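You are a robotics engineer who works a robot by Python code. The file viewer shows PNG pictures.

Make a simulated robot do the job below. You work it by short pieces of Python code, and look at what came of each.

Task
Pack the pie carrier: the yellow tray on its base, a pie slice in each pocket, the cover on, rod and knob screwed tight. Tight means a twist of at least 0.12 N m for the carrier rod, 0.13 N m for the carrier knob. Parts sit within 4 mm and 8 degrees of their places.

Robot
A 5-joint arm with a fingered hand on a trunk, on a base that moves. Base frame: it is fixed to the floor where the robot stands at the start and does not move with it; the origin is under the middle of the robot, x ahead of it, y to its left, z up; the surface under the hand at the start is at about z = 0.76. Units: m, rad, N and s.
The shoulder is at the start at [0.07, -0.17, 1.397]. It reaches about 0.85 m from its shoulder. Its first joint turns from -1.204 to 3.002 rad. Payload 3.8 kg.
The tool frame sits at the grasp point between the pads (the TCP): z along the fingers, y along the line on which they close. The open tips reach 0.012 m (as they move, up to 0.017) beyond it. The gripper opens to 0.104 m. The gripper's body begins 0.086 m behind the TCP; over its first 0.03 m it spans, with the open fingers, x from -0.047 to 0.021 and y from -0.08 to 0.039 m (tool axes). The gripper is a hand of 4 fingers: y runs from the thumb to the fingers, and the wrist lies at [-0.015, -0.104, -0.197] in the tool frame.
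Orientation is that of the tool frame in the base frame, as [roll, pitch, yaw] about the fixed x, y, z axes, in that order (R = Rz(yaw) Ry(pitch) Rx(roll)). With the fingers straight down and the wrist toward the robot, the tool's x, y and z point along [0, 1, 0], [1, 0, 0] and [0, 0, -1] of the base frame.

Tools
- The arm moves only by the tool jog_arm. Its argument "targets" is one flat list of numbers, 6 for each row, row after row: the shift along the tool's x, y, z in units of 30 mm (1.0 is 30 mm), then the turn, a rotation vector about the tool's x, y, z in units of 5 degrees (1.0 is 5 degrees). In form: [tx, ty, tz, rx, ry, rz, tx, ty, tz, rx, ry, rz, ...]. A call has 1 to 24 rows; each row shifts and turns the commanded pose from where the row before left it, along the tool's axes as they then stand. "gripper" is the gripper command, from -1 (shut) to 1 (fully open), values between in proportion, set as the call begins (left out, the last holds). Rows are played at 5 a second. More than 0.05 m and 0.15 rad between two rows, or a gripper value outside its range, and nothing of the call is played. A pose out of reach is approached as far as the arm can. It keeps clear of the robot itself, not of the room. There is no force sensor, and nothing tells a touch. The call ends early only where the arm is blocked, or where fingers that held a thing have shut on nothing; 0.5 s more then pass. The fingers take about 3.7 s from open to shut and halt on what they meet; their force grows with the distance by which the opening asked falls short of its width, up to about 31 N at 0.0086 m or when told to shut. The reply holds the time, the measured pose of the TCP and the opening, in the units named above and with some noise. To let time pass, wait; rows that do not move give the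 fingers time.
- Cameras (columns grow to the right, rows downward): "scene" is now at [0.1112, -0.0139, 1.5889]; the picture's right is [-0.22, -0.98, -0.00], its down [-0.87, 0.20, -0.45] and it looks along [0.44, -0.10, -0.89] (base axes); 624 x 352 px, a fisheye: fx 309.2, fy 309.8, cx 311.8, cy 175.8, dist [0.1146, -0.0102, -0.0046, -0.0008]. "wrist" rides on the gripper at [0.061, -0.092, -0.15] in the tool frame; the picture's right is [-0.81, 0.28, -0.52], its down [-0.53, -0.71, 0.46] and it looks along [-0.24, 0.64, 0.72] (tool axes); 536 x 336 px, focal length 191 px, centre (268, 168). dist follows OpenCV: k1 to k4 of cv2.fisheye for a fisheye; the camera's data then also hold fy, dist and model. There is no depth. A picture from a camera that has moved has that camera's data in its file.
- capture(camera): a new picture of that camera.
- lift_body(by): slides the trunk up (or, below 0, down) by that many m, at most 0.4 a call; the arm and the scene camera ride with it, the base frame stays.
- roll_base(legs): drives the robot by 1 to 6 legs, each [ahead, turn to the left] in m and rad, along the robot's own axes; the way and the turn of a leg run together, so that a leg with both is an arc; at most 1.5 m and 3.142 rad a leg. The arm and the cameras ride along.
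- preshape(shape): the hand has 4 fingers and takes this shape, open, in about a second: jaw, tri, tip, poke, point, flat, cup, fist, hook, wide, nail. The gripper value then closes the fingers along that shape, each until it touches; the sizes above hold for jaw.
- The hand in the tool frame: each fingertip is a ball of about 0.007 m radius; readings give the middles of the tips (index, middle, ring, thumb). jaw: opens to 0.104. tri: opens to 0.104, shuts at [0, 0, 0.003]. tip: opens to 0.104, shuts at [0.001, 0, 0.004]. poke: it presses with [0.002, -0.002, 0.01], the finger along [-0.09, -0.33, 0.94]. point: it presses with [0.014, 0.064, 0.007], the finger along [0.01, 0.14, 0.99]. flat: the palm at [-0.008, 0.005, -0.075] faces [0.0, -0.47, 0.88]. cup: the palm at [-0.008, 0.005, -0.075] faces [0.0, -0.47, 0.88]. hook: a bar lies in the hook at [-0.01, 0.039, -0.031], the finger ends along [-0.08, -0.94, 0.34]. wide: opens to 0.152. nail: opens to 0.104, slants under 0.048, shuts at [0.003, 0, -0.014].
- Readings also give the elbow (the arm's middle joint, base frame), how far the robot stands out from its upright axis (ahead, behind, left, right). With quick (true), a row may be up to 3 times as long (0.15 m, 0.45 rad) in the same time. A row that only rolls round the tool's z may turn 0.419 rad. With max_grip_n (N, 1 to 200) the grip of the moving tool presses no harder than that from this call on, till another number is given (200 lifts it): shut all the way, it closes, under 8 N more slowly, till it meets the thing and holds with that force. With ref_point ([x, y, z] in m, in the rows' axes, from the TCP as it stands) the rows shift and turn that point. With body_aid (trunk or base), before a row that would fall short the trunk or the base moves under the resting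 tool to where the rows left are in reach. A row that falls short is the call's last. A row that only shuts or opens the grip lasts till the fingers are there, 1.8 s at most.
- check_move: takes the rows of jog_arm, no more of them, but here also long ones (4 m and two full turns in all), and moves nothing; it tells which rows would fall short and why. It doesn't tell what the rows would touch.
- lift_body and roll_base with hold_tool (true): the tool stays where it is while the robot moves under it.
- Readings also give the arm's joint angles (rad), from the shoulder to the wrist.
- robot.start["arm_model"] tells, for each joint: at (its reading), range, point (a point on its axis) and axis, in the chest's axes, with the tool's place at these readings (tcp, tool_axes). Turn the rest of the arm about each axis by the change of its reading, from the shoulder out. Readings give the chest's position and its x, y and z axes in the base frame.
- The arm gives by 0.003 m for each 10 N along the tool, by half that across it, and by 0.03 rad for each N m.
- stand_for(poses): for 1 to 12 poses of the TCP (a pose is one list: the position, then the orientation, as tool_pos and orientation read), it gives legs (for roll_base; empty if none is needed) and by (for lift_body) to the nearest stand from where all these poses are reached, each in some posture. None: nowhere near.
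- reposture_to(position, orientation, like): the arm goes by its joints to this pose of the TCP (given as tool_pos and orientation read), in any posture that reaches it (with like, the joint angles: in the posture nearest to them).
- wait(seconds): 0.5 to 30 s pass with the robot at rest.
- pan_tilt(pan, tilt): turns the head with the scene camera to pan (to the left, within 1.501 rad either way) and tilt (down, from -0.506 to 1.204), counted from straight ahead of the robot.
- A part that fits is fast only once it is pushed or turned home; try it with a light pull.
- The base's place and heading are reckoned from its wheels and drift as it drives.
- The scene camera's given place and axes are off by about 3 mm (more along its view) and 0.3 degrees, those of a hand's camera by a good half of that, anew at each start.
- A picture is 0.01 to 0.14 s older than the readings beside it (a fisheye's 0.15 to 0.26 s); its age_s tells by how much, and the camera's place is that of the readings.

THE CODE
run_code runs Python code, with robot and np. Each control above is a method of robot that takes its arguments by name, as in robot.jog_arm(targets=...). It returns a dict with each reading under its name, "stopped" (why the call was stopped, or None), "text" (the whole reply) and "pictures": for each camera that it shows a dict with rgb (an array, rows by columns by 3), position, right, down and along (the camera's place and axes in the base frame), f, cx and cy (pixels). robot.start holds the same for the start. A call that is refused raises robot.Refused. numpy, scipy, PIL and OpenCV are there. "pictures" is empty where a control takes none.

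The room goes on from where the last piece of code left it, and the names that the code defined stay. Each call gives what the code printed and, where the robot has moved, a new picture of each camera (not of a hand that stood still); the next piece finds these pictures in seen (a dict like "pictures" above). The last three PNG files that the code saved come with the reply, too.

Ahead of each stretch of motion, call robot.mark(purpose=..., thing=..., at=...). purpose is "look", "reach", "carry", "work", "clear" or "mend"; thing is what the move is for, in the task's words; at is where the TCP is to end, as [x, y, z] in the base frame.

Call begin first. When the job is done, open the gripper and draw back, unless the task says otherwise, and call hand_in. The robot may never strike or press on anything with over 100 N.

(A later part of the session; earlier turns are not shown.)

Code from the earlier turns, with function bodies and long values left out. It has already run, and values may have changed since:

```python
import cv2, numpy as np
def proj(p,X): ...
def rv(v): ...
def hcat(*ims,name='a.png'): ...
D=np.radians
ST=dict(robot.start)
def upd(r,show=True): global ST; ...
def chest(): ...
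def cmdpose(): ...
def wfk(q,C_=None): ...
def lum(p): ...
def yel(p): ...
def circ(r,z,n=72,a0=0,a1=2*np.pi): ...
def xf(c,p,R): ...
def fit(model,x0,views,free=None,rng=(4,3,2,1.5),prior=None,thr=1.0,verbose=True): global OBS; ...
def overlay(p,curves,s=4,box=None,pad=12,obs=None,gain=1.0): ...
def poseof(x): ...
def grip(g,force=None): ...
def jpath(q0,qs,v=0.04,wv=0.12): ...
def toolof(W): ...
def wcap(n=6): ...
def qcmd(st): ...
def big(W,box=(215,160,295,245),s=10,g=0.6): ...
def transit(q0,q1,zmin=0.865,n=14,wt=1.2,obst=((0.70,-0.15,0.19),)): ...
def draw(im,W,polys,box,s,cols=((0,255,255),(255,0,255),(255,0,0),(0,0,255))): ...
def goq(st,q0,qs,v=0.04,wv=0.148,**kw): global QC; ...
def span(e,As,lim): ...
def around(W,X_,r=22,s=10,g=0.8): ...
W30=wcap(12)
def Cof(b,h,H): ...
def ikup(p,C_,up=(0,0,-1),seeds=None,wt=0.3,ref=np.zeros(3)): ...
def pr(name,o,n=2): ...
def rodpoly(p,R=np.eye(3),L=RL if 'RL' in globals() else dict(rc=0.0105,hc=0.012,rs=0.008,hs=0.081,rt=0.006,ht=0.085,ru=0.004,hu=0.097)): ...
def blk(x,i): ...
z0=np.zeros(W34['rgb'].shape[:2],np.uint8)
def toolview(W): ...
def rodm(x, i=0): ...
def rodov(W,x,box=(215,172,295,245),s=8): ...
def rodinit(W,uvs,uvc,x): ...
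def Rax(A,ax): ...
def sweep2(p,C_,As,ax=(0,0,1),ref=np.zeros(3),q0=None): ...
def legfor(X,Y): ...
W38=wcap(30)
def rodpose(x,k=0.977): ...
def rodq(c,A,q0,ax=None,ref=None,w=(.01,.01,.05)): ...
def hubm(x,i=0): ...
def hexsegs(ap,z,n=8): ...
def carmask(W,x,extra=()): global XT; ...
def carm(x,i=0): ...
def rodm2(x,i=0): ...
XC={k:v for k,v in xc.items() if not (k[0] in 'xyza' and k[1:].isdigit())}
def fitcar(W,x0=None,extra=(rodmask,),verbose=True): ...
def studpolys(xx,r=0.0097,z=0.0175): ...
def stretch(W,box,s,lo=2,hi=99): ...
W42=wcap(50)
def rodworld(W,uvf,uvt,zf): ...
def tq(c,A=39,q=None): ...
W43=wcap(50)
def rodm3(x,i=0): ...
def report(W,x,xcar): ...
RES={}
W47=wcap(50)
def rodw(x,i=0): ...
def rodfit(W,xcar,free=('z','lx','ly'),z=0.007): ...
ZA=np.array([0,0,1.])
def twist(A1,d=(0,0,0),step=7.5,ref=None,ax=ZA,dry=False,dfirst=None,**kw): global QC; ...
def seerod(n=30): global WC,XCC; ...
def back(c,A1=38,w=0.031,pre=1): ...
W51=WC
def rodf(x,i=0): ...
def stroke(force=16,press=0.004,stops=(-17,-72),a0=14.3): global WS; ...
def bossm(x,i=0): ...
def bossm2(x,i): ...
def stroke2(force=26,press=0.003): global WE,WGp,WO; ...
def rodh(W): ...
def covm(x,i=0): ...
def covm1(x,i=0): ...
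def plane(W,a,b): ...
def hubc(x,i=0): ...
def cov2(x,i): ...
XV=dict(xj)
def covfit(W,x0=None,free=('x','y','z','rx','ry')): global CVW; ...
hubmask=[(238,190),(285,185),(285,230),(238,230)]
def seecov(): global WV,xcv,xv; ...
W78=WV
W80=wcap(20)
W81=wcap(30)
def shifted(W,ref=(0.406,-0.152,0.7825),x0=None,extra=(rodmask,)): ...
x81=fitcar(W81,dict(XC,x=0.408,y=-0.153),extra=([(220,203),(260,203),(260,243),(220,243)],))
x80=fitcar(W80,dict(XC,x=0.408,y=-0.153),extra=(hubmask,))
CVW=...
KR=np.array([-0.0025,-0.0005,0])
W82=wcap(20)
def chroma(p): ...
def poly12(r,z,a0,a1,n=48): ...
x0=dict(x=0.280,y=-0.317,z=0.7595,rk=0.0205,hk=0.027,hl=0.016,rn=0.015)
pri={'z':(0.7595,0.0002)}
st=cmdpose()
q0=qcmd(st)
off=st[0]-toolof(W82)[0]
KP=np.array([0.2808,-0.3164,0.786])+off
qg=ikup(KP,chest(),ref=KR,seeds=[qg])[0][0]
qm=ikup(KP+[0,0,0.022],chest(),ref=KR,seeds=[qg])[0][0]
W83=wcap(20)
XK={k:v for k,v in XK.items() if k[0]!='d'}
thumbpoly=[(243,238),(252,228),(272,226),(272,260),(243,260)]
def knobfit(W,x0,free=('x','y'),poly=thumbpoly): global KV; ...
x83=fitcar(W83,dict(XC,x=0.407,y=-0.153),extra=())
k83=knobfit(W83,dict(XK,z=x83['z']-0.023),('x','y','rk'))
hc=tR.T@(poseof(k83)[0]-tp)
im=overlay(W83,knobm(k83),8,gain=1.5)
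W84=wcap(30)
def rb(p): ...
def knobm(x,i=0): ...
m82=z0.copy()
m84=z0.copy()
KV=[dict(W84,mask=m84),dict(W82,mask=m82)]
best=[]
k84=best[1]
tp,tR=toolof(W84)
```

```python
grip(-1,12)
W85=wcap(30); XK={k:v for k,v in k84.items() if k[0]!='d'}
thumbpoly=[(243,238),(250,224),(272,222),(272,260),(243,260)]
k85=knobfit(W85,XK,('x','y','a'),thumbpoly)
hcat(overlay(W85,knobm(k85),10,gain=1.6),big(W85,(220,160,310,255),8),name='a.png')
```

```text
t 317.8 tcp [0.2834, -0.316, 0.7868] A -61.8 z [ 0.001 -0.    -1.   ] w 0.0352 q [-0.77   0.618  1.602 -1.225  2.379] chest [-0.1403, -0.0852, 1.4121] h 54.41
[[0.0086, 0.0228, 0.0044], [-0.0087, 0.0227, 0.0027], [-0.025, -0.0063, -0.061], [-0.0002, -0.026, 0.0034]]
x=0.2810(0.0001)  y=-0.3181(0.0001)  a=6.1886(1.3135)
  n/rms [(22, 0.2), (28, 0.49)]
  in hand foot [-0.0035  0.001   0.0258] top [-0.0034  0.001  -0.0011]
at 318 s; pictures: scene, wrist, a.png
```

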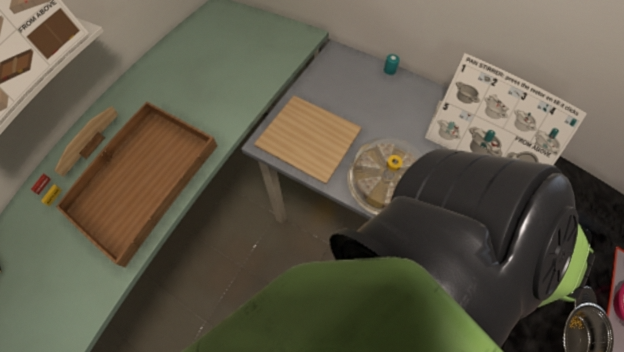

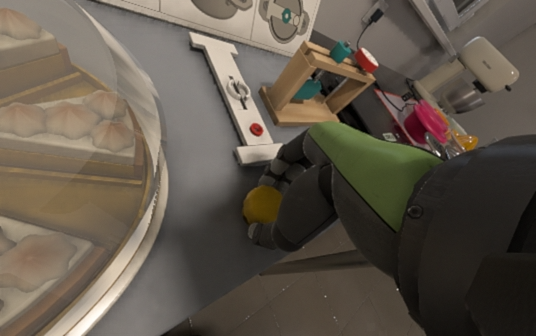

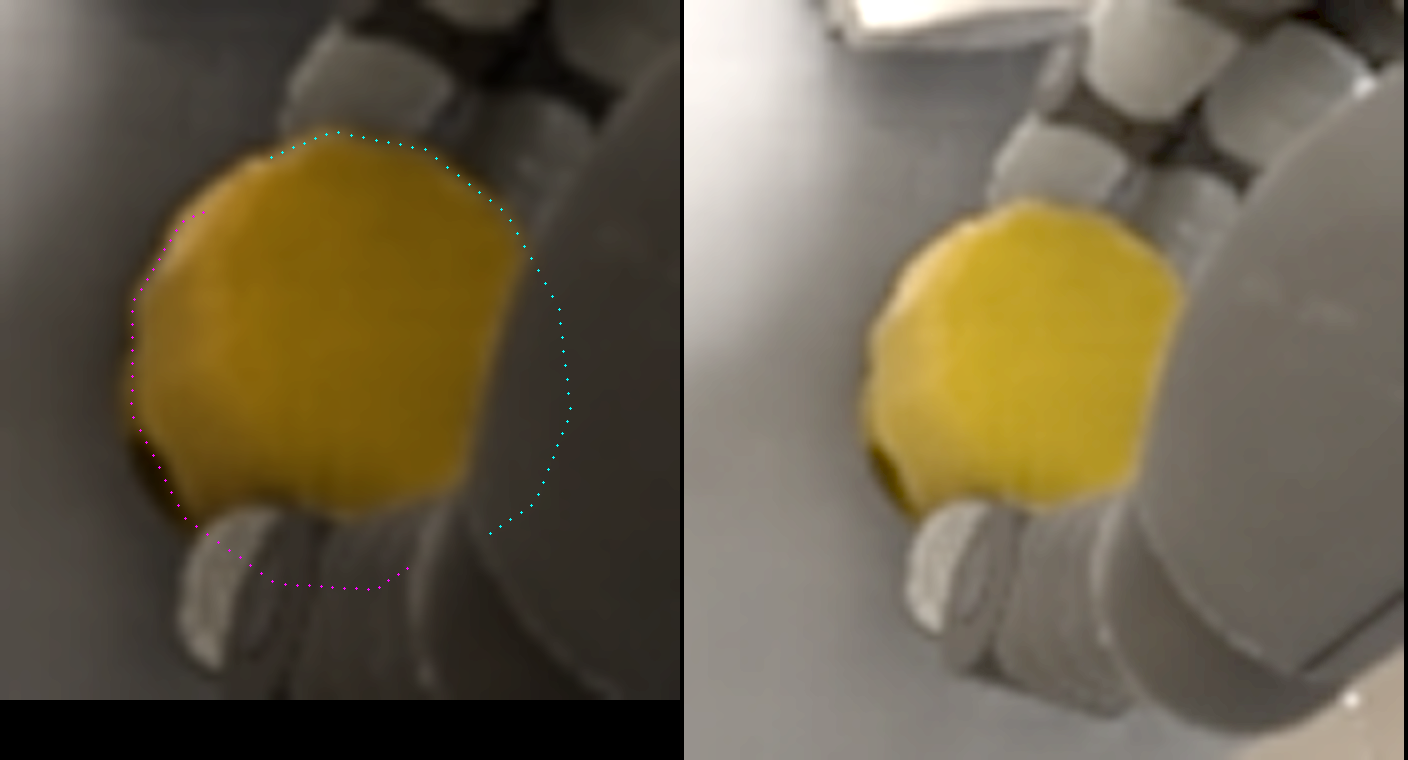

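```python
robot.mark(purpose='carry',thing='carrier knob',at=[0.407,-0.15,0.908])
upd(robot.lift_body(by=0.058))
KB=np.array([-0.0023,-0.0005,0.025])
st=cmdpose(); q0=qcmd(st)
cK=np.array([0.4085,-0.1528,0.7825+0.106+0.006])
AK=min(np.arange(10,40,1.0),key=lambda A:np.linalg.norm(rodq(cK,A,[-0.7,0.9,1.6,-0.4,1.3],ax=ZA,ref=KB)[2])); print(AK,[np.round(np.degrees(np.linalg.norm(rodq(cK+[0,0,dz],AK,[-0.7,0.9,1.6,-0.4,1.3],ax=ZA,ref=KB)[2])),1) for dz in (0,-0.006,-0.012)])
qh=rodq(cK,AK,[-0.7,0.9,1.6,-0.4,1.3],ax=ZA,ref=KB)[0]; qh2=rodq(cK+[-0.003,-0.004,0.008],AK-2,qh,ax=ZA,ref=KB)[0]
q1=ikup(np.array([0.305,-0.285,0.895]),chest(),seeds=[q0])[0][0]
qs=[q1]+transit(q1,qh2,0.90,wt=3,obst=())+[qh]
goq(st,q0,qs,v=0.03,dry=True)
for q in jpath(q0,qs,0.005,0.03):
    p,R=wfk(q); f=p+R@KB; r=np.hypot(*(f[:2]-cK[:2])); assert f[2]>(0.8925 if r<0.045 else 0.868 if r<0.15 else 0), (r,f)
goq(st,q0,qs,v=0.03)
W86=wcap(40); print(ST['fingertips'])
knobmask=[(232,195),(250,180),(285,180),(285,240),(232,240)]
x86=fitcar(W86,dict(XC,x=0.408,y=-0.153),extra=(knobmask,)); tp,tR=toolof(W86); print(tp+tR@KB-[x86['x'],x86['y']-0.0003,x86['z']+0.106])
hcat(big(W85,(220,170,300,255),8),big(W86,(220,170,300,255),8),name='a.png')
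```

```text
t 319.0 tcp [0.2826, -0.316, 0.8435] A -61.8 z [ 0.001 -0.    -1.   ] w 0.0348 q [-0.771  0.62   1.604 -1.227  2.381] chest [-0.1392, -0.0851, 1.4703] h 54.41
15.0 [np.float64(0.0), np.float64(0.0), np.float64(0.1)]
  z 0.856..0.926 maxtilt 1 elbow zmin 1.26
    [ 0.29  -0.31   0.856] A -59 tilt 0 [-0.79  0.65  1.65 -1.24  2.37]
    [ 0.3   -0.297  0.878] A -54 tilt 0 [-0.83  0.71  1.75 -1.26  2.34]
    [ 0.31  -0.281  0.897] A -48 tilt 0 [-0.86  0.76  1.83 -1.27  2.3 ]
    [ 0.331 -0.264  0.903] A -41 tilt 0 [-0.84  0.8   1.83 -1.23  2.21]
    [ 0.351 -0.246  0.908] A -34 tilt 1 [-0.82  0.84  1.82 -1.18  2.12]
    [ 0.368 -0.227  0.913] A -26 tilt 1 [-0.8   0.87  1.82 -1.11  2.01]
    [ 0.382 -0.21   0.917] A -18 tilt 1 [-0.79  0.9   1.81 -1.04  1.91]
    [ 0.391 -0.195  0.92 ] A -10 tilt 1 [-0.78  0.92  1.8  -0.96  1.81]
    [ 0.398 -0.18   0.923] A -2 tilt 1 [-0.77  0.94  1.79 -0.87  1.71]
    [ 0.403 -0.167  0.925] A 6 tilt 1 [-0.77  0.95  1.78 -0.78  1.61]
    [ 0.406 -0.154  0.926] A 13 tilt 0 [-0.76  0.96  1.76 -0.69  1.51]
    [ 0.408 -0.15   0.92 ] A 15 tilt 0 [-0.73  0.93  1.73 -0.66  1.45]
rows 12 max 0.028 0.137 every row is in reach
  z 0.856..0.926 maxtilt 1 elbow zmin 1.26
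rows 12 max 0.028 0.137 every row is in reach
t 321.9 tcp [0.408, -0.1493, 0.9204] A 15.1 z [ 0.002  0.004 -1.   ] w 0.0349 q [-0.73   0.932  1.728 -0.649  1.452] chest [-0.1393, -0.0852, 1.4704] h 54.41
[[0.0086, 0.0228, 0.0044], [-0.0072, 0.0227, 0.0041], [-0.0254, -0.0043, -0.0655], [-0.0008, -0.0261, 0.0027]]
x=0.4090(0.0001)  y=-0.1526(0.0001)  z=0.7811(0.0002)  a=16.2213(0.7731)
  n/rms [(39, 0.27), (28, 0.39), (33, 0.33), (33, 0.18)]
[0.0003 0.0004 0.0057]
at 322 s; pictures: scene, wrist, a.png
```

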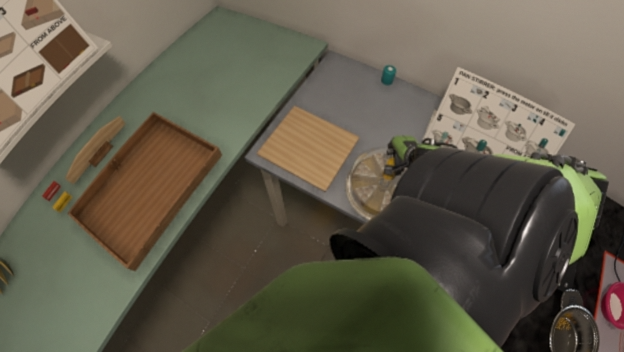

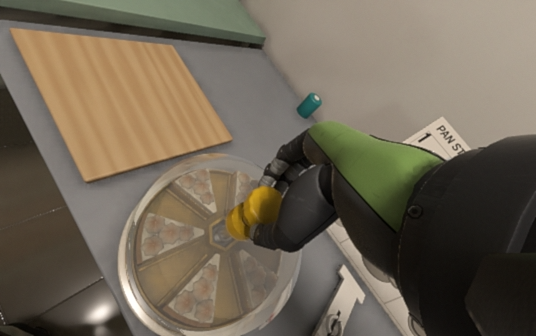

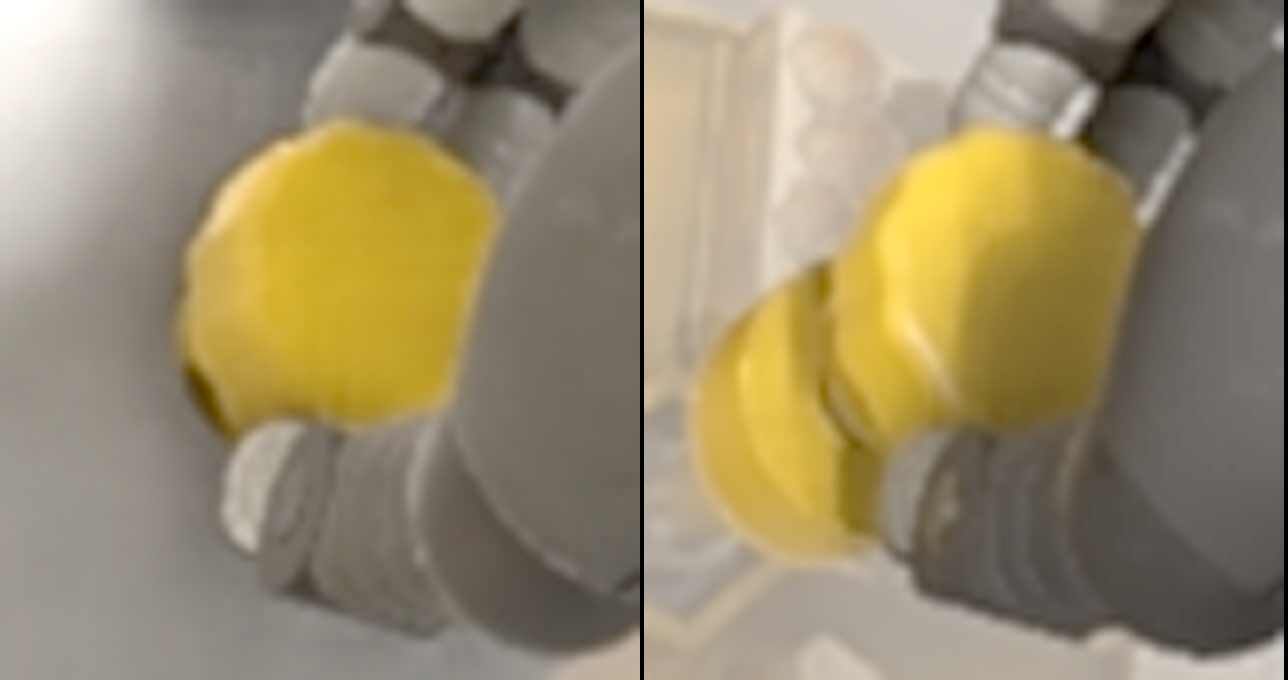

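```python
tp5,tR5=toolof(W85); p5,R5=poseof(k85); tp,tR=toolof(W86)
pk=tp+tR@tR5.T@(p5-tp5); Rk=tR@tR5.T@R5
k86=dict(k85,x=pk[0],y=pk[1],z=pk[2],a=np.degrees(np.arctan2(Rk[1,0],Rk[0,0])),rx=-Rk[1,2],ry=Rk[0,2])
k86=knobfit(W86,k86,('x','y','a'),[(220,200),(246,201),(248,218),(272,222),(272,260),(220,260)])
dk=tR.T@(poseof(k86)[0]-pk); print('shift in hand',dk)
def hubn(x,i=0): return [covm1(x,i)[k] for k in (2,4)]
def hubfit(W,xx,mask=None,free='xy'):
    global CVW
    CVW=[W]; m=z0.copy(); cv2.fillPoly(m,[np.array(mask or [(243,190),(241,215),(246,228),(249,245),(300,245),(300,190)],np.int32)],1)
    h=fit(hubn,dict(XV,x=xx['x'],y=xx['y'],z=xx['z']-0.008),[dict(W,mask=m)],free=list(free),rng=(3,2,1.5),thr=0.5); print('  hub - car',np.round((poseof(h)[0]-poseof(xx)[0])*1000,1)); return h
h86=hubfit(W86,x86); im=overlay(W86,hubn(h86)+knobm(k86),12,gain=1.3)
hubfit(W81,x81,[(244,233),(260,230),(260,260),(244,260)]); hubfit(W80,x80,[(275,200),(300,200),(300,260),(262,240)])
hcat(im,name='a.png')
```

```text
x=0.4109(0.0002)  y=-0.1540(0.0001)  a=82.7236(1.6747)
  n/rms [(21, 0.27), (7, 0.67)]
  in hand foot [-0.0042  0.0007  0.0258] top [-0.0041  0.0007 -0.0011]
shift in hand [-0.0007 -0.0003 -0.    ]
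x=0.4077(0.0001)  y=-0.1528(0.0001)
  n/rms [(16, 0.43), (20, 0.36)]
  hub - car [-1.2 -0.2 -8. ]
x=0.4082(0.0001)  y=-0.1519(0.0002)
  n/rms [(18, 0.58), (20, 0.5)]
  hub - car [-0.6  0.  -8. ]
x=0.4087(0.0001)  y=-0.1537(0.0001)
  n/rms [(9, 0.98), (19, 0.22)]
  hub - car [-0.4 -0.1 -8. ]
at 322 s; pictures: a.png
```

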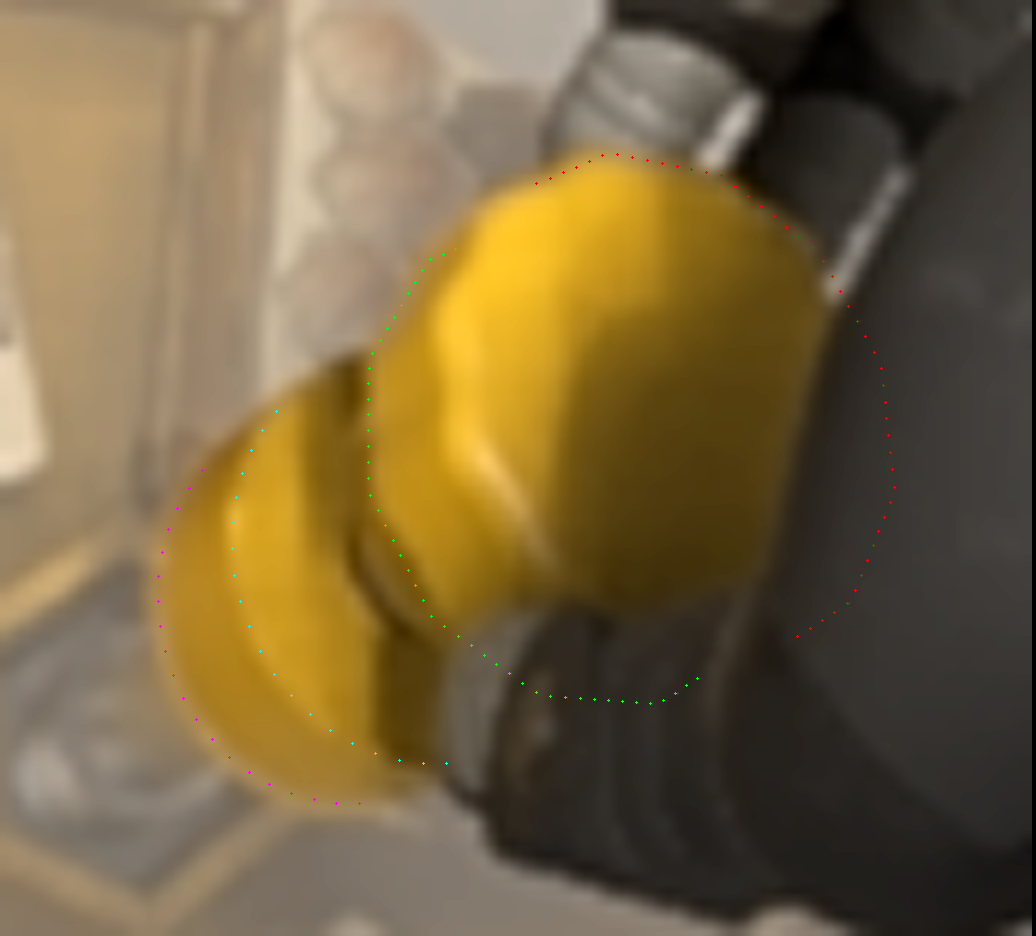

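```python
KB=np.array([-0.0033,-0.0004,0.025])
st=cmdpose(); q0=qcmd(st); c0=st[0]+st[1]@KB; d=np.array([-0.001,0.0005,0])
qs=[rodq(c0+d+[0,0,dz],AK,q0,ax=ZA,ref=KB)[0] for dz in (-0.003,-0.010)]
goq(st,q0,qs,v=0.003)
def seek(n=30,prev=None):
    global WK,xk
    Wp=prev or WK; WK=wcap(n); xk=fitcar(WK,dict(XC,x=0.4075,y=-0.152),extra=(knobmask,),verbose=False); tp,tR=toolof(WK)
    print('  car',np.round([xk[k] for k in 'xyza'],4),'foot-stud',np.round(1000*(tp+tR@KB-[xk['x']-0.0003,xk['y']-0.0003,xk['z']+0.106]),1),'cmd',cmdpose()[0],'tool',tp,ST['fingertips'])
    hcat(big(Wp,(220,170,300,255),8),big(WK,(220,170,300,255),8),name='a.png')
seek(prev=W86); W87=WK
```

```text
z 0.909..0.918 maxtilt 0 elbow zmin 1.29
rows 5 max 0.003 0.000 every row is in reach
t 323.0 tcp [0.4081, -0.1517, 0.9101] A 14.9 z [-0.002  0.006 -1.   ] w 0.0335 q [-0.707  0.895  1.696 -0.634  1.414] chest [-0.1391, -0.0852, 1.4703] h 54.40
  car [ 0.4077 -0.1519  0.783  15.1651] foot-stud [ 0.1 -1.3 -3.7] cmd [ 0.4075 -0.1503  0.9093] tool [ 0.4071 -0.1504  0.9103] [[0.0086, 0.0228, 0.0044], [-0.0082, 0.0229, 0.0028], [-0.0254, -0.0043, -0.0655], [0.0007, -0.0266, 0.0033]]
at 323 s; pictures: scene, wrist, a.png
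```

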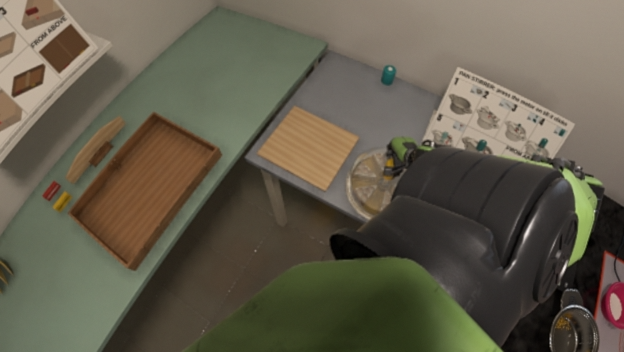

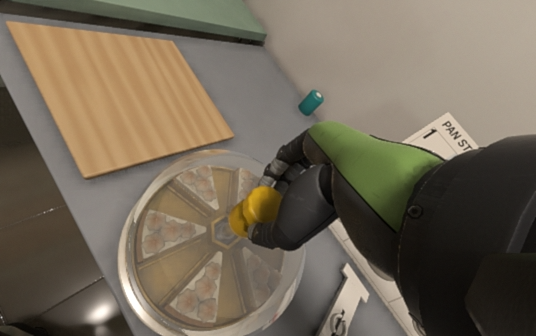

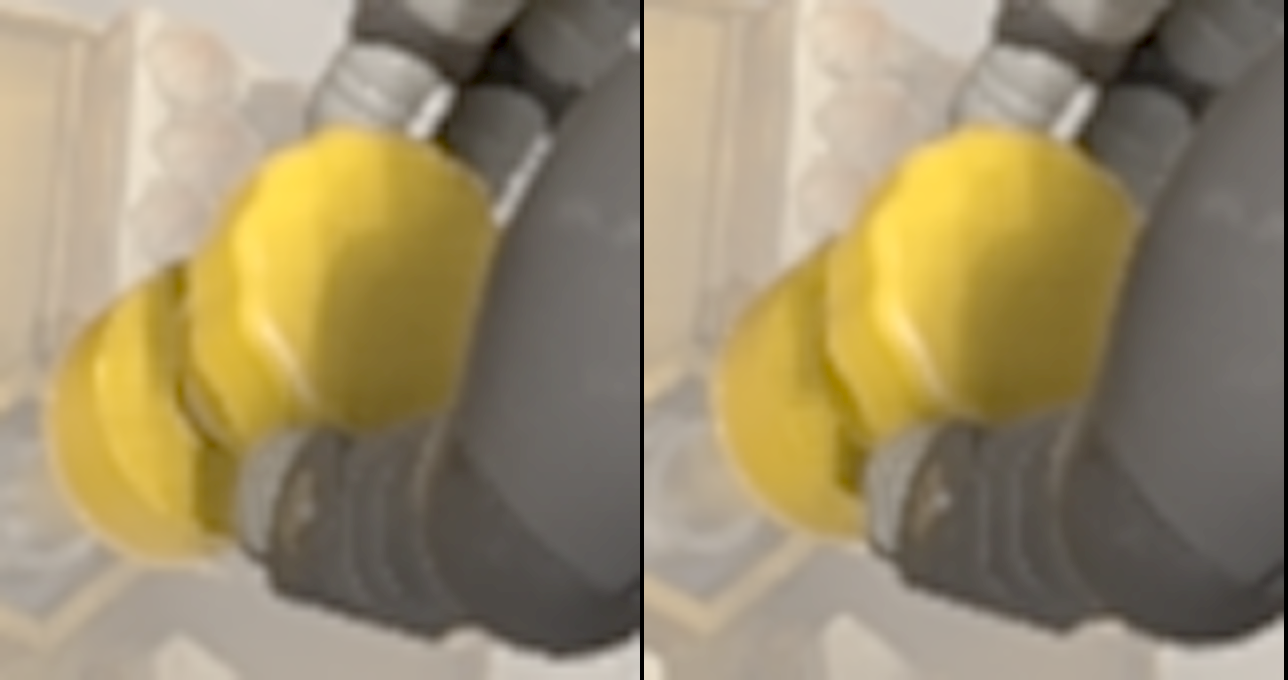

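```python
st=cmdpose(); q0=qcmd(st); c0=st[0]+st[1]@KB; d=np.array([0,0.0008,0])
qs=[rodq(c0+d+[0,0,dz],AK,q0,ax=ZA,ref=KB)[0] for dz in (-0.001,-0.004)]
goq(st,q0,qs,v=0.002)
seek(); W88=WK
```

```text
z 0.905..0.909 maxtilt 0 elbow zmin 1.28
rows 4 max 0.002 0.000 every row is in reach
t 324.0 tcp [0.4075, -0.1506, 0.9081] A 15.0 z [ 0.002  0.006 -1.   ] w 0.0333 q [-0.698  0.887  1.689 -0.634  1.4  ] chest [-0.1412, -0.0854, 1.4706] h 54.39
  car [ 0.4086 -0.1521  0.7822 14.1585] foot-stud [-0.1 -0.9 -4.5] cmd [ 0.4073 -0.1493  0.9052] tool [ 0.4078 -0.1502  0.9087] [[0.0086, 0.0228, 0.0044], [-0.0082, 0.0229, 0.0028], [-0.0254, -0.0043, -0.0655], [-0.0007, -0.0259, 0.0027]]
at 324 s; pictures: scene, wrist, a.png
```

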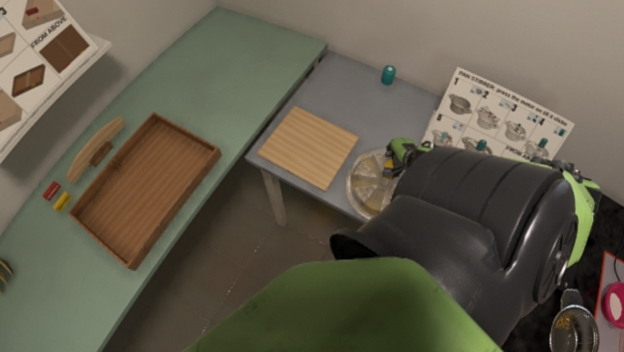

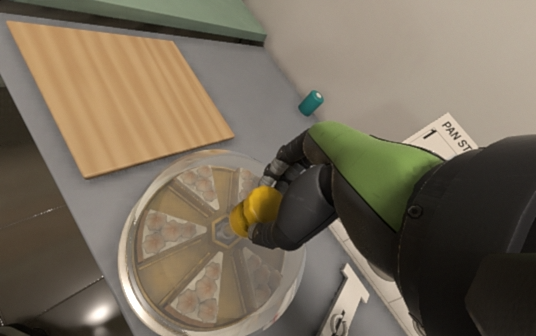

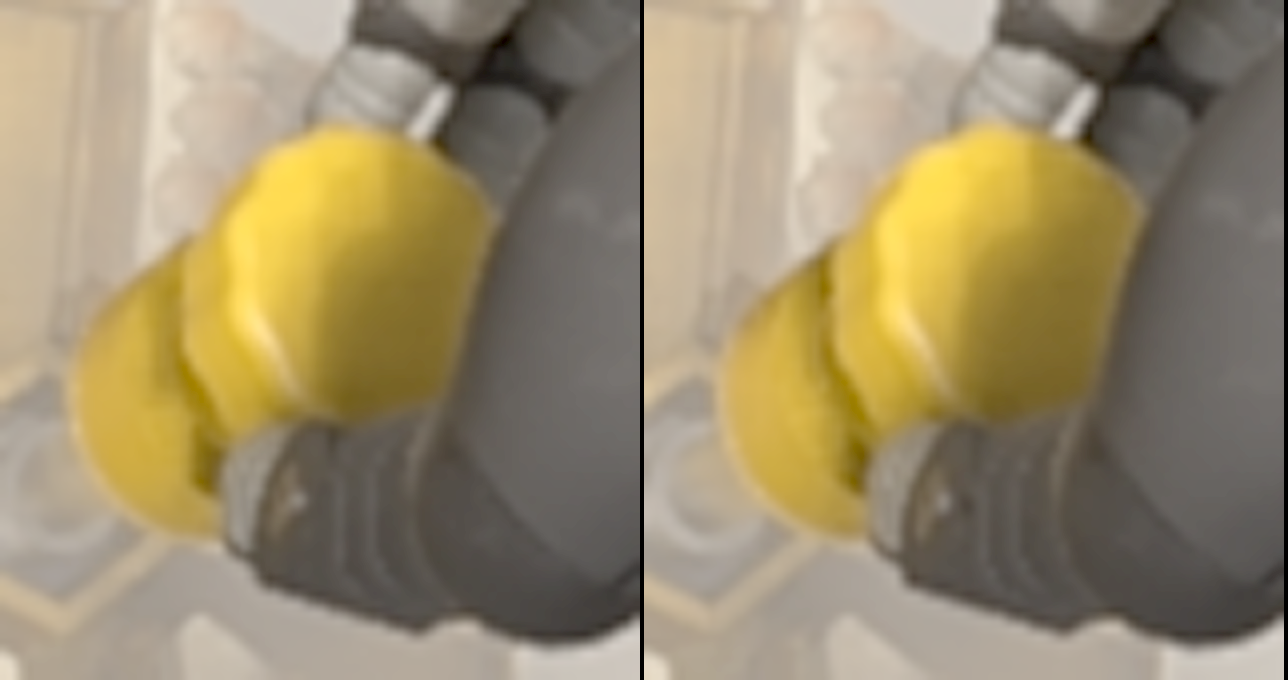

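```python
def studov(W,V,p,R,s=22,Ls=(0.011,0.014,0.017)):
    uv=proj(V,p+R[:,2]*0.008); bx_=(int(uv[0])-12,int(uv[1])-12,int(uv[0])+13,int(uv[1])+13); P=[]
    for r,z in [(0.0052,0)]+[(0.003,L) for L in Ls]:
        c=circ(r,z,40)[0]; P.append(np.vstack([c,c[:1]])@R.T+p)
    a=stretch(W,bx_,s,1,97); a=(255*(a/255.)**0.7).astype(np.uint8)
    return np.vstack([a,draw(a.copy(),V,P,np.array(bx_),s)])
ims=[]
for W,x in ((W43,RES['43',-0.004]),(W42,RES['42',-0.004])):
    R=rv(np.array([D(x['rx']),D(x['ry']),0])); p=np.array([x['x'],x['y'],x['z']])+R[:,2]*x['st']; ims.append(studov(W,toolview(W),p,R@np.diag([1,-1,-1]),16))
for W,xx in ((W81,x81),(W78,fitcar(W78,dict(XC,x=0.408,y=-0.153),extra=(hubmask,),verbose=False))):
    ims.append(studov(W,W,np.array([xx['x'],xx['y']-0.0003,xx['z']+0.0937]),np.eye(3),16))
hcat(*ims,name='b.png')
```

```text
at 324 s; pictures: b.png
```

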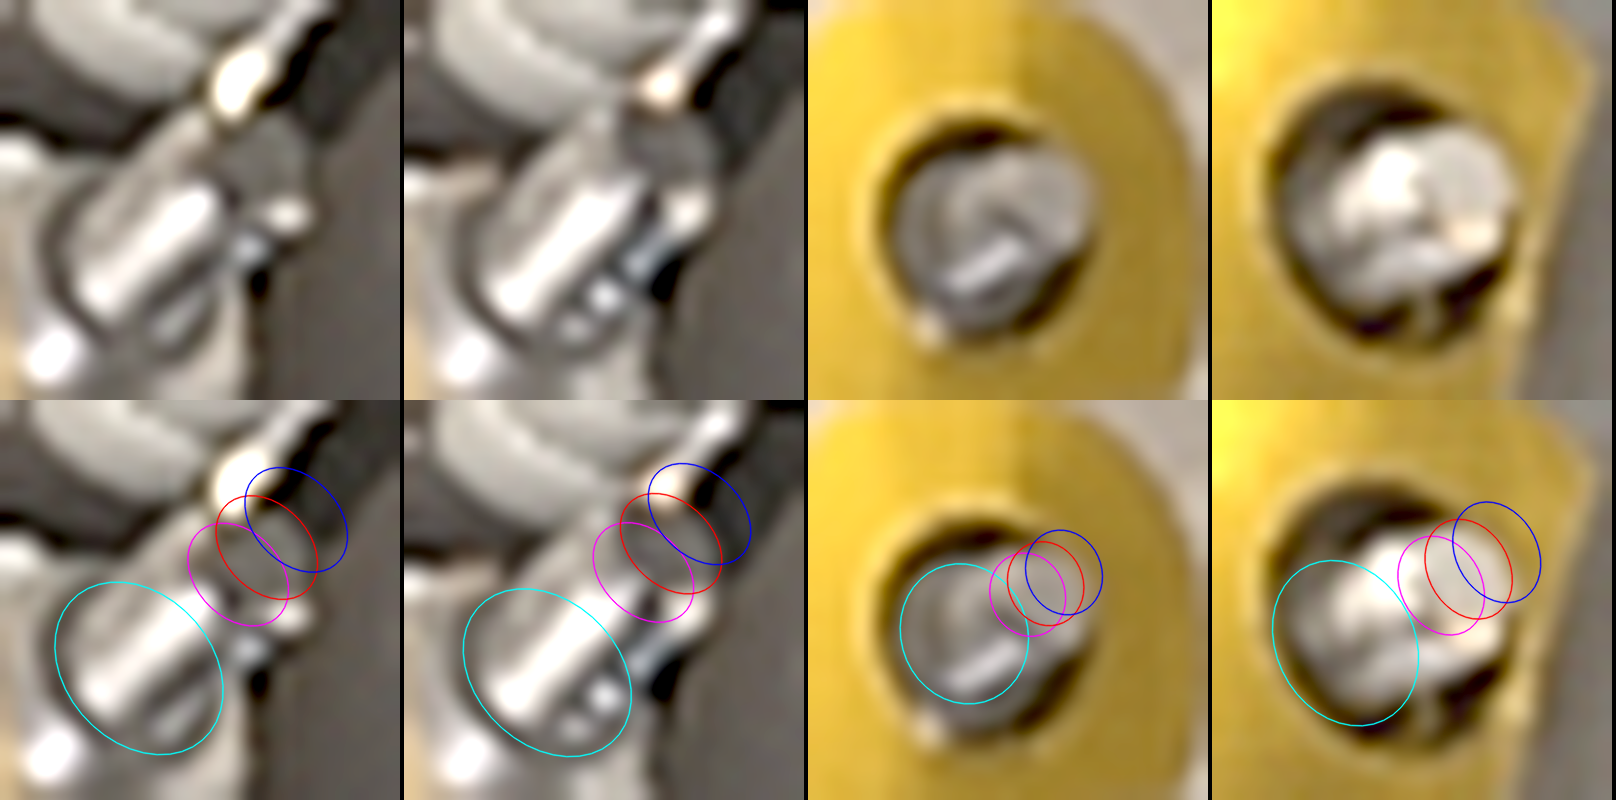

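```python
robot.mark(purpose='work',thing='carrier knob',at=[0.408,-0.151,0.904])
PIN=np.array([-0.003,-0.0003,0.004])
twist(-70,d=(-0.0015,0.0005,0.0003),step=6.5)
seek(); W89=WK
```

```text
tilt in hand [-0.   0.2] [0.  0.6] [-0.8 -2.9] axis cmd [ 0.4076 -0.1523  0.9012] -> [ 0.4061 -0.1518  0.9015]
rows 14 max 0.000 0.107 every row is in reach
t 327.2 tcp [0.4077, -0.1497, 0.9087] A -69.9 z [ 0.033 -0.046 -0.998] w 0.0352 q [-0.185  0.581  1.525 -1.735  2.168] chest [-0.1417, -0.0851, 1.4706] h 54.40
  car [ 0.4074 -0.1509  0.7822 14.9246] foot-stud [ 0.   0.1 -5.9] cmd [ 0.4093 -0.151   0.9053] tool [ 0.4096 -0.1492  0.9073] [[0.0088, 0.024, 0.0038], [-0.0087, 0.0246, 0.0047], [-0.0254, -0.0043, -0.0655], [-0.0012, -0.0252, 0.0019]]
at 327 s; pictures: scene, wrist, a.png
```

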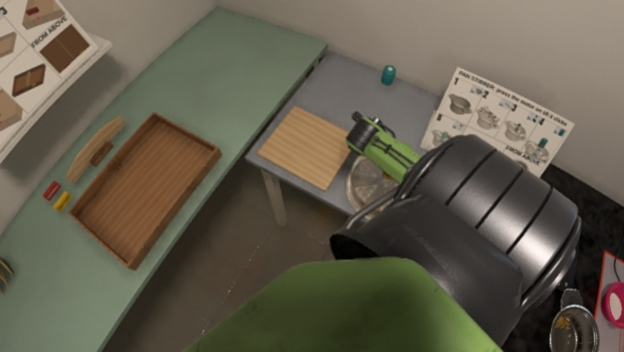

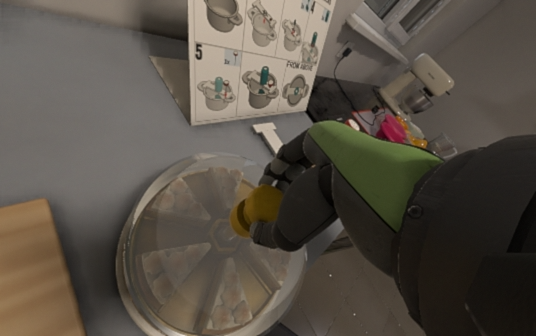

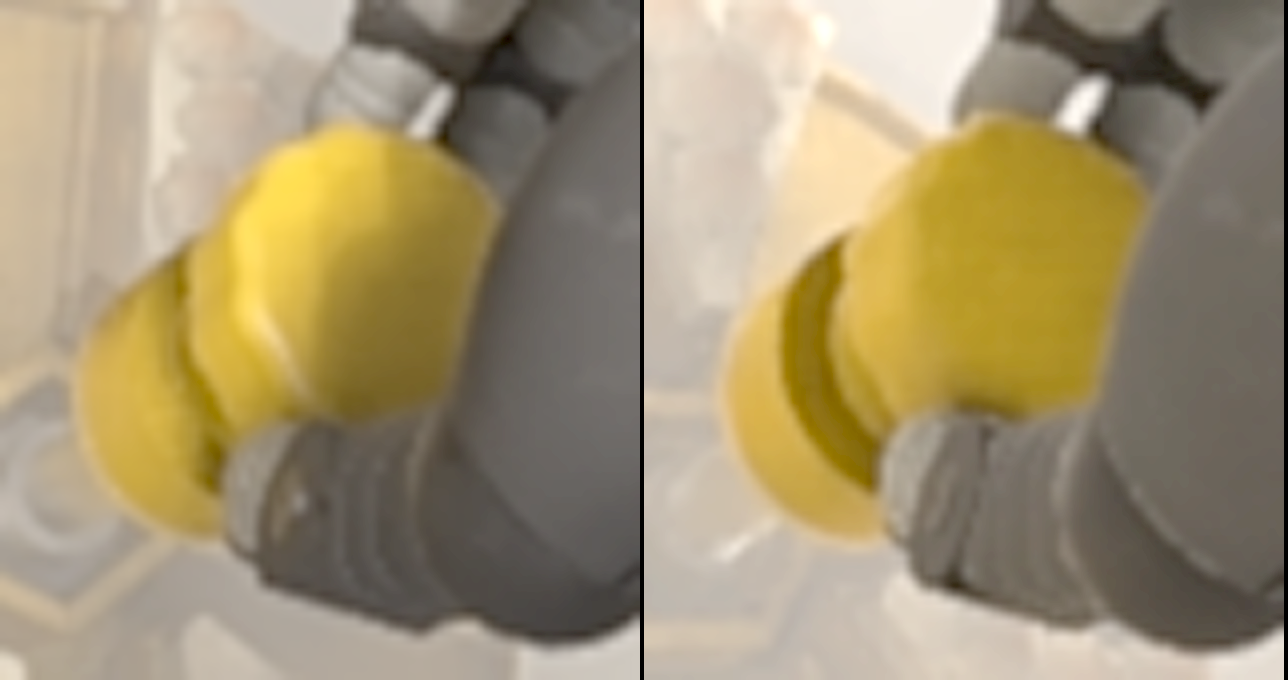

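```python
st=cmdpose(); q0=qcmd(st); c0=st[0]+st[1]@PIN
goq(st,q0,[rodq(c0+[0,0,0.0075],-70,q0,ax=ZA,ref=PIN)[0]],v=0.004)
seek(); W90=WK
```

```text
z 0.907..0.913 maxtilt 4 elbow zmin 1.19
rows 4 max 0.003 0.003 every row is in reach
t 328.5 tcp [0.4076, -0.1512, 0.9099] A -69.9 z [ 0.037 -0.046 -0.998] w 0.0344 q [-0.197  0.585  1.545 -1.742  2.175] chest [-0.1395, -0.0838, 1.4695] h 54.42
  car [ 0.4061 -0.1509  0.7826 16.238 ] foot-stud [-0.4 -0.5 -4.2] cmd [ 0.4086 -0.1507  0.9127] tool [ 0.4078 -0.1498  0.9095] [[0.0088, 0.024, 0.0038], [-0.0087, 0.0244, 0.0042], [-0.0254, -0.0043, -0.0655], [0.0015, -0.0242, 0.0032]]
at 328 s; pictures: scene, wrist, a.png
```

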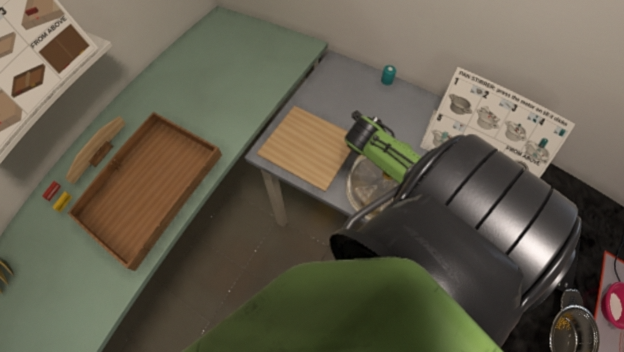

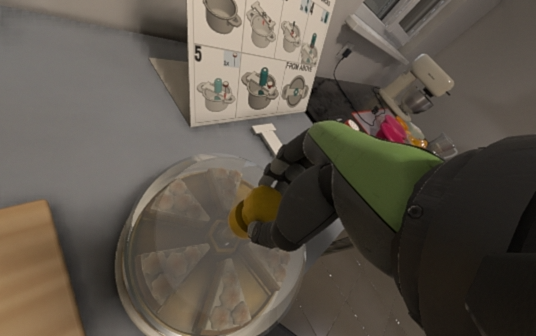

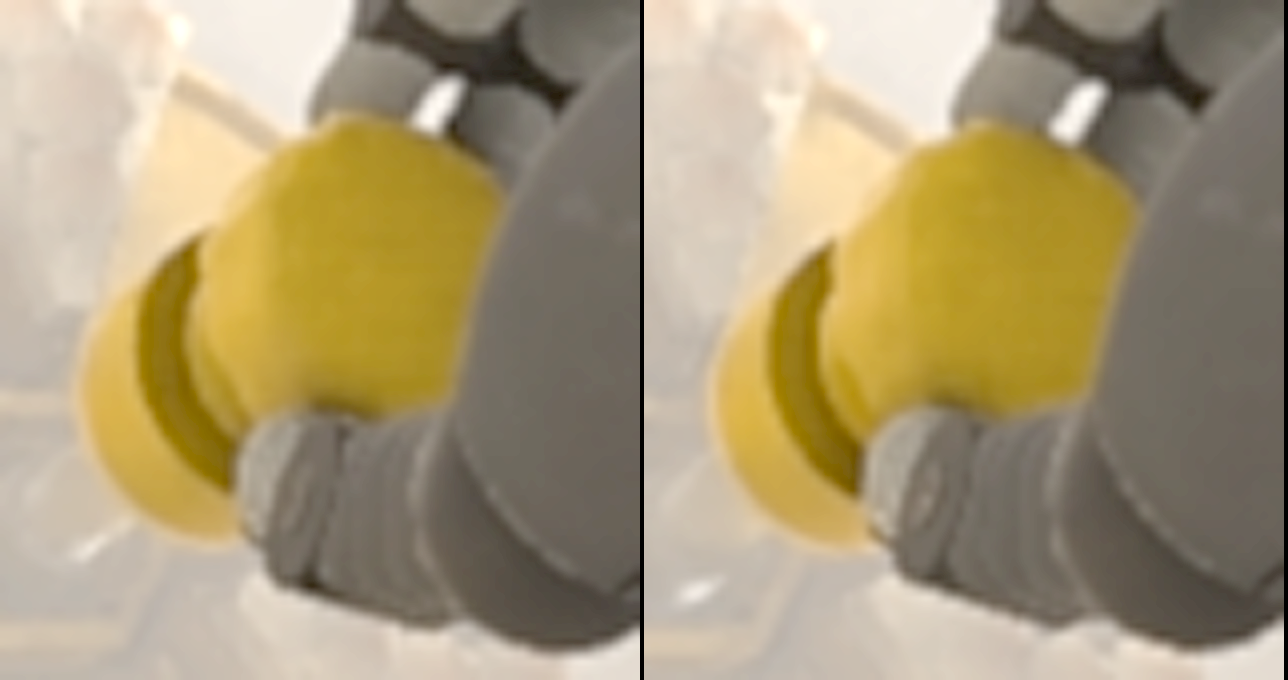

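```python
KZ=0.9045; KH=[]
def knobtop(x,i=0): return knobm(x,i)[:1]
def knobang(W,xx):
    global KV
    m=z0.copy(); cv2.fillPoly(m,[np.array([(274,230),(277,205),(281,196),(300,170),(330,230)],np.int32)],1); cv2.fillPoly(m,[np.array([(220,200),(246,201),(248,218),(272,222),(272,260),(220,260)],np.int32)],1); KV=[dict(W,mask=m)]; res=[]
    for a in (0,10,20):
        x=fit(knobtop,dict(XK,x=xx['x']-0.0004,y=xx['y']-0.0008,z=xx['z']+0.103,a=a,rk=0.021),KV,free=['x','y','z','a'],rng=(4,3,2,1.5),thr=0.5,verbose=False,prior={'x':(xx['x']-0.0004,0.0005),'y':(xx['y']-0.0008,0.0005)})
        i,j,ok,q,n=OBS[0]; res.append((np.sqrt(np.mean((((proj(W,knobtop(x)[0][0])-q)*n).sum(1)[ok])**2)),x))
    e,x=min(res,key=lambda r:r[0]); print('  knob angle mod 30: %.1f  height %.1f  rms %.2f'%(x['a']%30,(x['z']-xx['z'])*1000,e)); return x['a']
def kstroke(force=9,press=0.002,A0=41,A1=-75):
    global KZ
    back([0.4083,-0.1529,KZ],A1=A0,w=0.053); Wo=wcap(12); xo=fitcar(Wo,dict(XC,x=0.409,y=-0.1525),extra=(knobmask,),verbose=False); a0=knobang(Wo,xo)
    twist(A1,dfirst=(0,0,-press),d=(-0.002,0.001,-0.0004),step=7.5,grip=-1,force=force,pre=1); KZ-=0.0004
    seek(12,prev=Wo); a1=knobang(WK,xk); KH.append((Wo,WK))
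    slip=(a1-a0-(A1-A0)+15)%30-15; t=np.array(ST['fingertips']); dfl=(t[0,0]+t[1,0])/2-t[3,0]; print('  slip mod 30 %.1f  finger shear %.1f mm'%(slip,dfl*1000))
    return abs(slip)<6 and dfl<0.0025 and abs(xk['a']-14.7)<4
ok=kstroke()
if ok: ok=kstroke()
```

```text
tilt in hand [-0.6 -2.4] [0.  0.6] [ 1.  -3.2] axis cmd [ 0.4058 -0.1515  0.9086] -> [ 0.4083 -0.1528  0.9044]
rows 15 max 0.001 0.141 every row is in reach
t 333.1 tcp [0.4069, -0.1504, 0.9095] A 40.8 z [ 0.054  0.024 -0.998] w 0.0523 q [-0.766  0.955  1.587 -0.22   1.117] chest [-0.1395, -0.0837, 1.4695] h 54.41
  knob angle mod 30: 28.6  height 101.9  rms 0.21
  tilt in hand [ 0.6 -1.9] [0.  0.6] [-1.3 -4.1] axis cmd [ 0.4089 -0.1531  0.9044] -> [ 0.4069 -0.1521  0.902 ]
rows 17 max 0.001 0.128 every row is in reach
t 338.0 tcp [0.4077, -0.15, 0.9082] A -74.9 z [ 0.037 -0.062 -0.997] w 0.0342 q [-0.152  0.571  1.485 -1.775  2.222] chest [-0.1428, -0.0837, 1.4704] h 54.41
  car [ 0.405  -0.1504  0.7826 15.7069] foot-stud [ 0.8 -1.2 -6.3] cmd [ 0.4093 -0.1514  0.9061] tool [ 0.4079 -0.1499  0.9073] [[0.0092, 0.0226, 0.0035], [-0.0091, 0.0238, 0.0038], [-0.0249, -0.0041, -0.0656], [0.0004, -0.0254, 0.0029]]
  knob angle mod 30: 6.4  height 101.4  rms 0.25
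  slip mod 30 3.7  finger shear -0.4 mm
  tilt in hand [-0.9 -2.8] [0.  0.6] [ 1.1 -3.6] axis cmd [ 0.4065 -0.1521  0.9021] -> [ 0.4083 -0.1529  0.9041]
rows 16 max 0.000 0.137 every row is in reach
t 342.6 tcp [0.4064, -0.151, 0.9075] A 41.1 z [ 0.061  0.028 -0.998] w 0.0531 q [-0.757  0.942  1.576 -0.211  1.1  ] chest [-0.141, -0.0834, 1.4695] h 54.41
  knob angle mod 30: 3.4  height 101.4  rms 0.24
  tilt in hand [ 0.7 -2.1] [0.  0.6] [-1.3 -4.1] axis cmd [ 0.4087 -0.1527  0.9038] -> [ 0.4067 -0.1517  0.9014]
rows 17 max 0.002 0.128 every row is in reach
t 347.5 tcp [0.4092, -0.1511, 0.9047] A -74.9 z [ 0.035 -0.061 -0.997] w 0.0361 q [-0.148  0.567  1.478 -1.772  2.22 ] chest [-0.1413, -0.0844, 1.4696] h 54.40
  car [ 0.4072 -0.1522  0.7828 14.9915] foot-stud [ 0.1 -0.8 -8.8] cmd [ 0.4093 -0.151   0.9056] tool [ 0.4095 -0.1513  0.9051] [[0.009, 0.023, 0.0043], [-0.0091, 0.0232, 0.0039], [-0.0254, -0.004, -0.0655], [0.0005, -0.0254, 0.0019]]
  knob angle mod 30: 10.2  height 100.8  rms 0.29
  slip mod 30 2.7  finger shear -0.6 mm
at 347 s; pictures: scene, wrist, a.png
```

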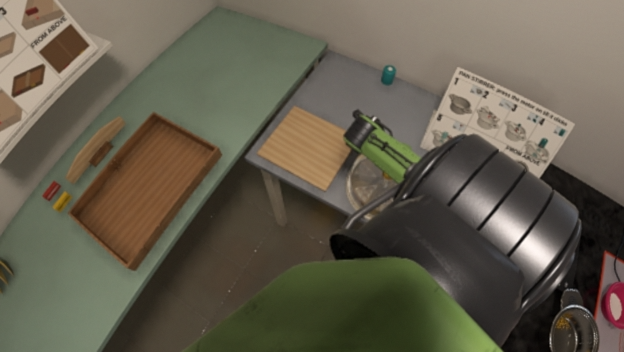

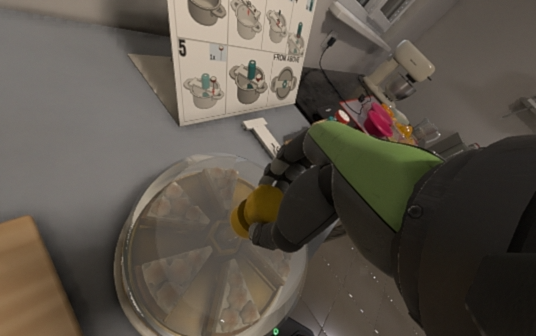

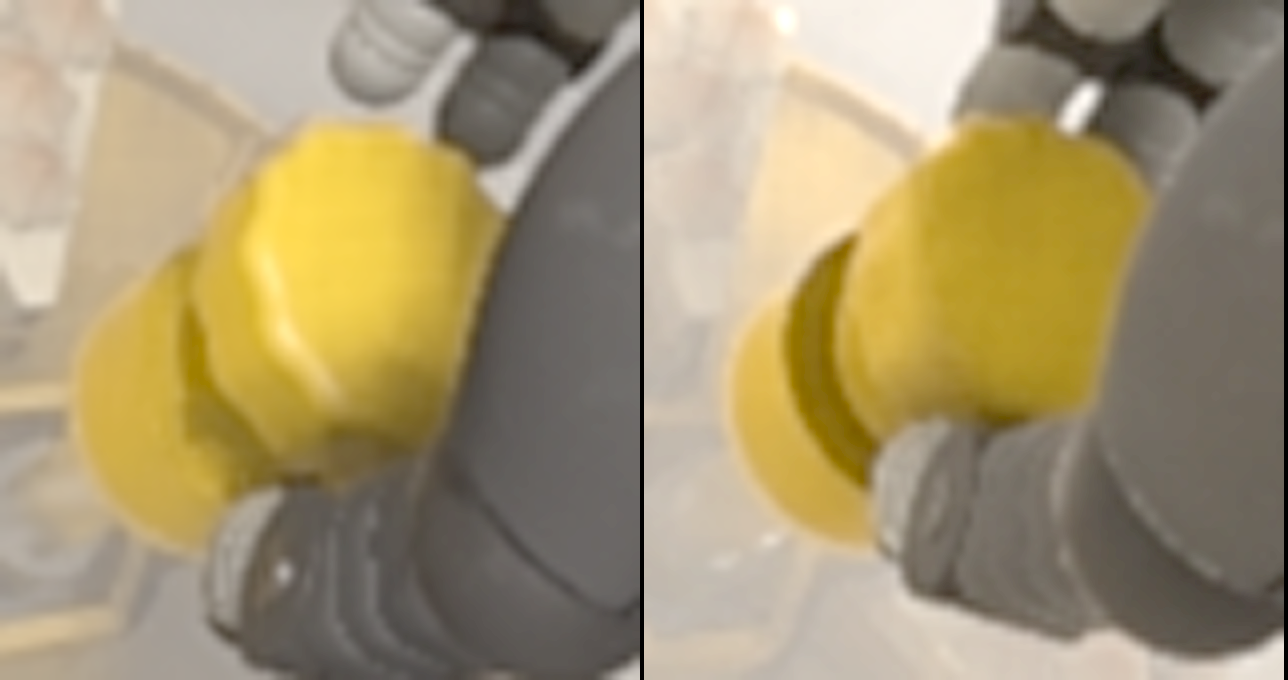

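```python
def kstroke(force=10,press=0.0015,A0=41,A1=-75):
    global KZ
    back([0.4083,-0.1529,KZ],A1=A0,w=0.052); Wo=wcap(10); xo=fitcar(Wo,dict(XC,x=0.409,y=-0.1525),extra=(knobmask,),verbose=False); a0=knobang(Wo,xo)
    twist(A1,dfirst=(0,0,-press),d=(-0.002,0.001,-0.0004),step=7.5,grip=-1,force=force,pre=1); KZ-=0.0004
    seek(10,prev=Wo); a1=knobang(WK,xk); KH.append((Wo,WK))
    slip=(a1-a0-(A1-A0)+15)%30-15; t=np.array(ST['fingertips']); dfl=(t[0,0]+t[1,0])/2-t[3,0]; print('  slip mod 30 %.1f  finger shear %.1f mm'%(slip,dfl*1000))
    return -0.5<slip<7 and dfl<0.0017 and abs(xk['a']-14.9)<3.5
for i in range(4):
    if not kstroke(): break
print(len(KH))
```

```text
tilt in hand [-0.8 -2.7] [0.  0.7] [ 1.1 -3.5] axis cmd [ 0.4065 -0.1519  0.9016] -> [ 0.4083 -0.153   0.9038]
rows 16 max 0.000 0.137 every row is in reach
t 351.9 tcp [0.408, -0.151, 0.9068] A 41.0 z [ 0.06   0.027 -0.998] w 0.0515 q [-0.757  0.942  1.576 -0.211  1.101] chest [-0.1403, -0.0853, 1.4694] h 54.41
  knob angle mod 30: 5.6  height 101.0  rms 0.29
  tilt in hand [ 0.7 -2.1] [0.  0.7] [-1.2 -3.9] axis cmd [ 0.4085 -0.1529  0.903 ] -> [ 0.4065 -0.1519  0.9011]
rows 17 max 0.001 0.128 every row is in reach
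t 356.5 tcp [0.4068, -0.1504, 0.9055] A -74.8 z [ 0.036 -0.06  -0.998] w 0.0336 q [-0.154  0.569  1.485 -1.772  2.22 ] chest [-0.1413, -0.084, 1.47] h 54.40
  car [ 0.4062 -0.1511  0.7841 15.7223] foot-stud [-0.3 -0.6 -8.1] cmd [ 0.4089 -0.1511  0.9057] tool [ 0.408 -0.15   0.907] [[0.0088, 0.0242, 0.0043], [-0.0091, 0.0244, 0.0043], [-0.0258, -0.0038, -0.0645], [0.0007, -0.0256, 0.0026]]
  knob angle mod 30: 10.9  height 100.6  rms 0.30
  slip mod 30 1.3  finger shear -0.8 mm
  tilt in hand [-0.8 -2.6] [0.  0.7] [ 1.1 -3.5] axis cmd [ 0.4061 -0.1517  0.9016] -> [ 0.4083 -0.1528  0.9032]
rows 16 max 0.000 0.137 every row is in reach
t 361.0 tcp [0.4069, -0.1506, 0.9057] A 41.0 z [ 0.06   0.027 -0.998] w 0.0518 q [-0.756  0.939  1.573 -0.211  1.096] chest [-0.14, -0.0853, 1.4703] h 54.41
  knob angle mod 30: 11.2  height 101.1  rms 0.25
  tilt in hand [ 0.7 -2.1] [0.  0.8] [-1.2 -3.8] axis cmd [ 0.4084 -0.153   0.903 ] -> [ 0.4064 -0.152   0.9011]
rows 17 max 0.001 0.128 every row is in reach
t 365.8 tcp [0.4082, -0.1508, 0.9067] A -75.1 z [ 0.038 -0.06  -0.997] w 0.0361 q [-0.15   0.567  1.48  -1.772  2.224] chest [-0.1403, -0.0852, 1.4703] h 54.40
  car [ 0.4063 -0.1503  0.7824 16.0706] foot-stud [ 0.9 -1.1 -8.4] cmd [ 0.409  -0.1515  0.9053] tool [ 0.4093 -0.1497  0.905 ] [[0.0094, 0.0229, 0.0039], [-0.0075, 0.0229, 0.0044], [-0.0255, -0.0043, -0.066], [-0.0013, -0.0255, 0.0019]]
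  knob angle mod 30: 16.9  height 100.5  rms 0.25
  slip mod 30 1.7  finger shear 2.3 mm
4
at 366 s; pictures: scene, wrist, a.png
```

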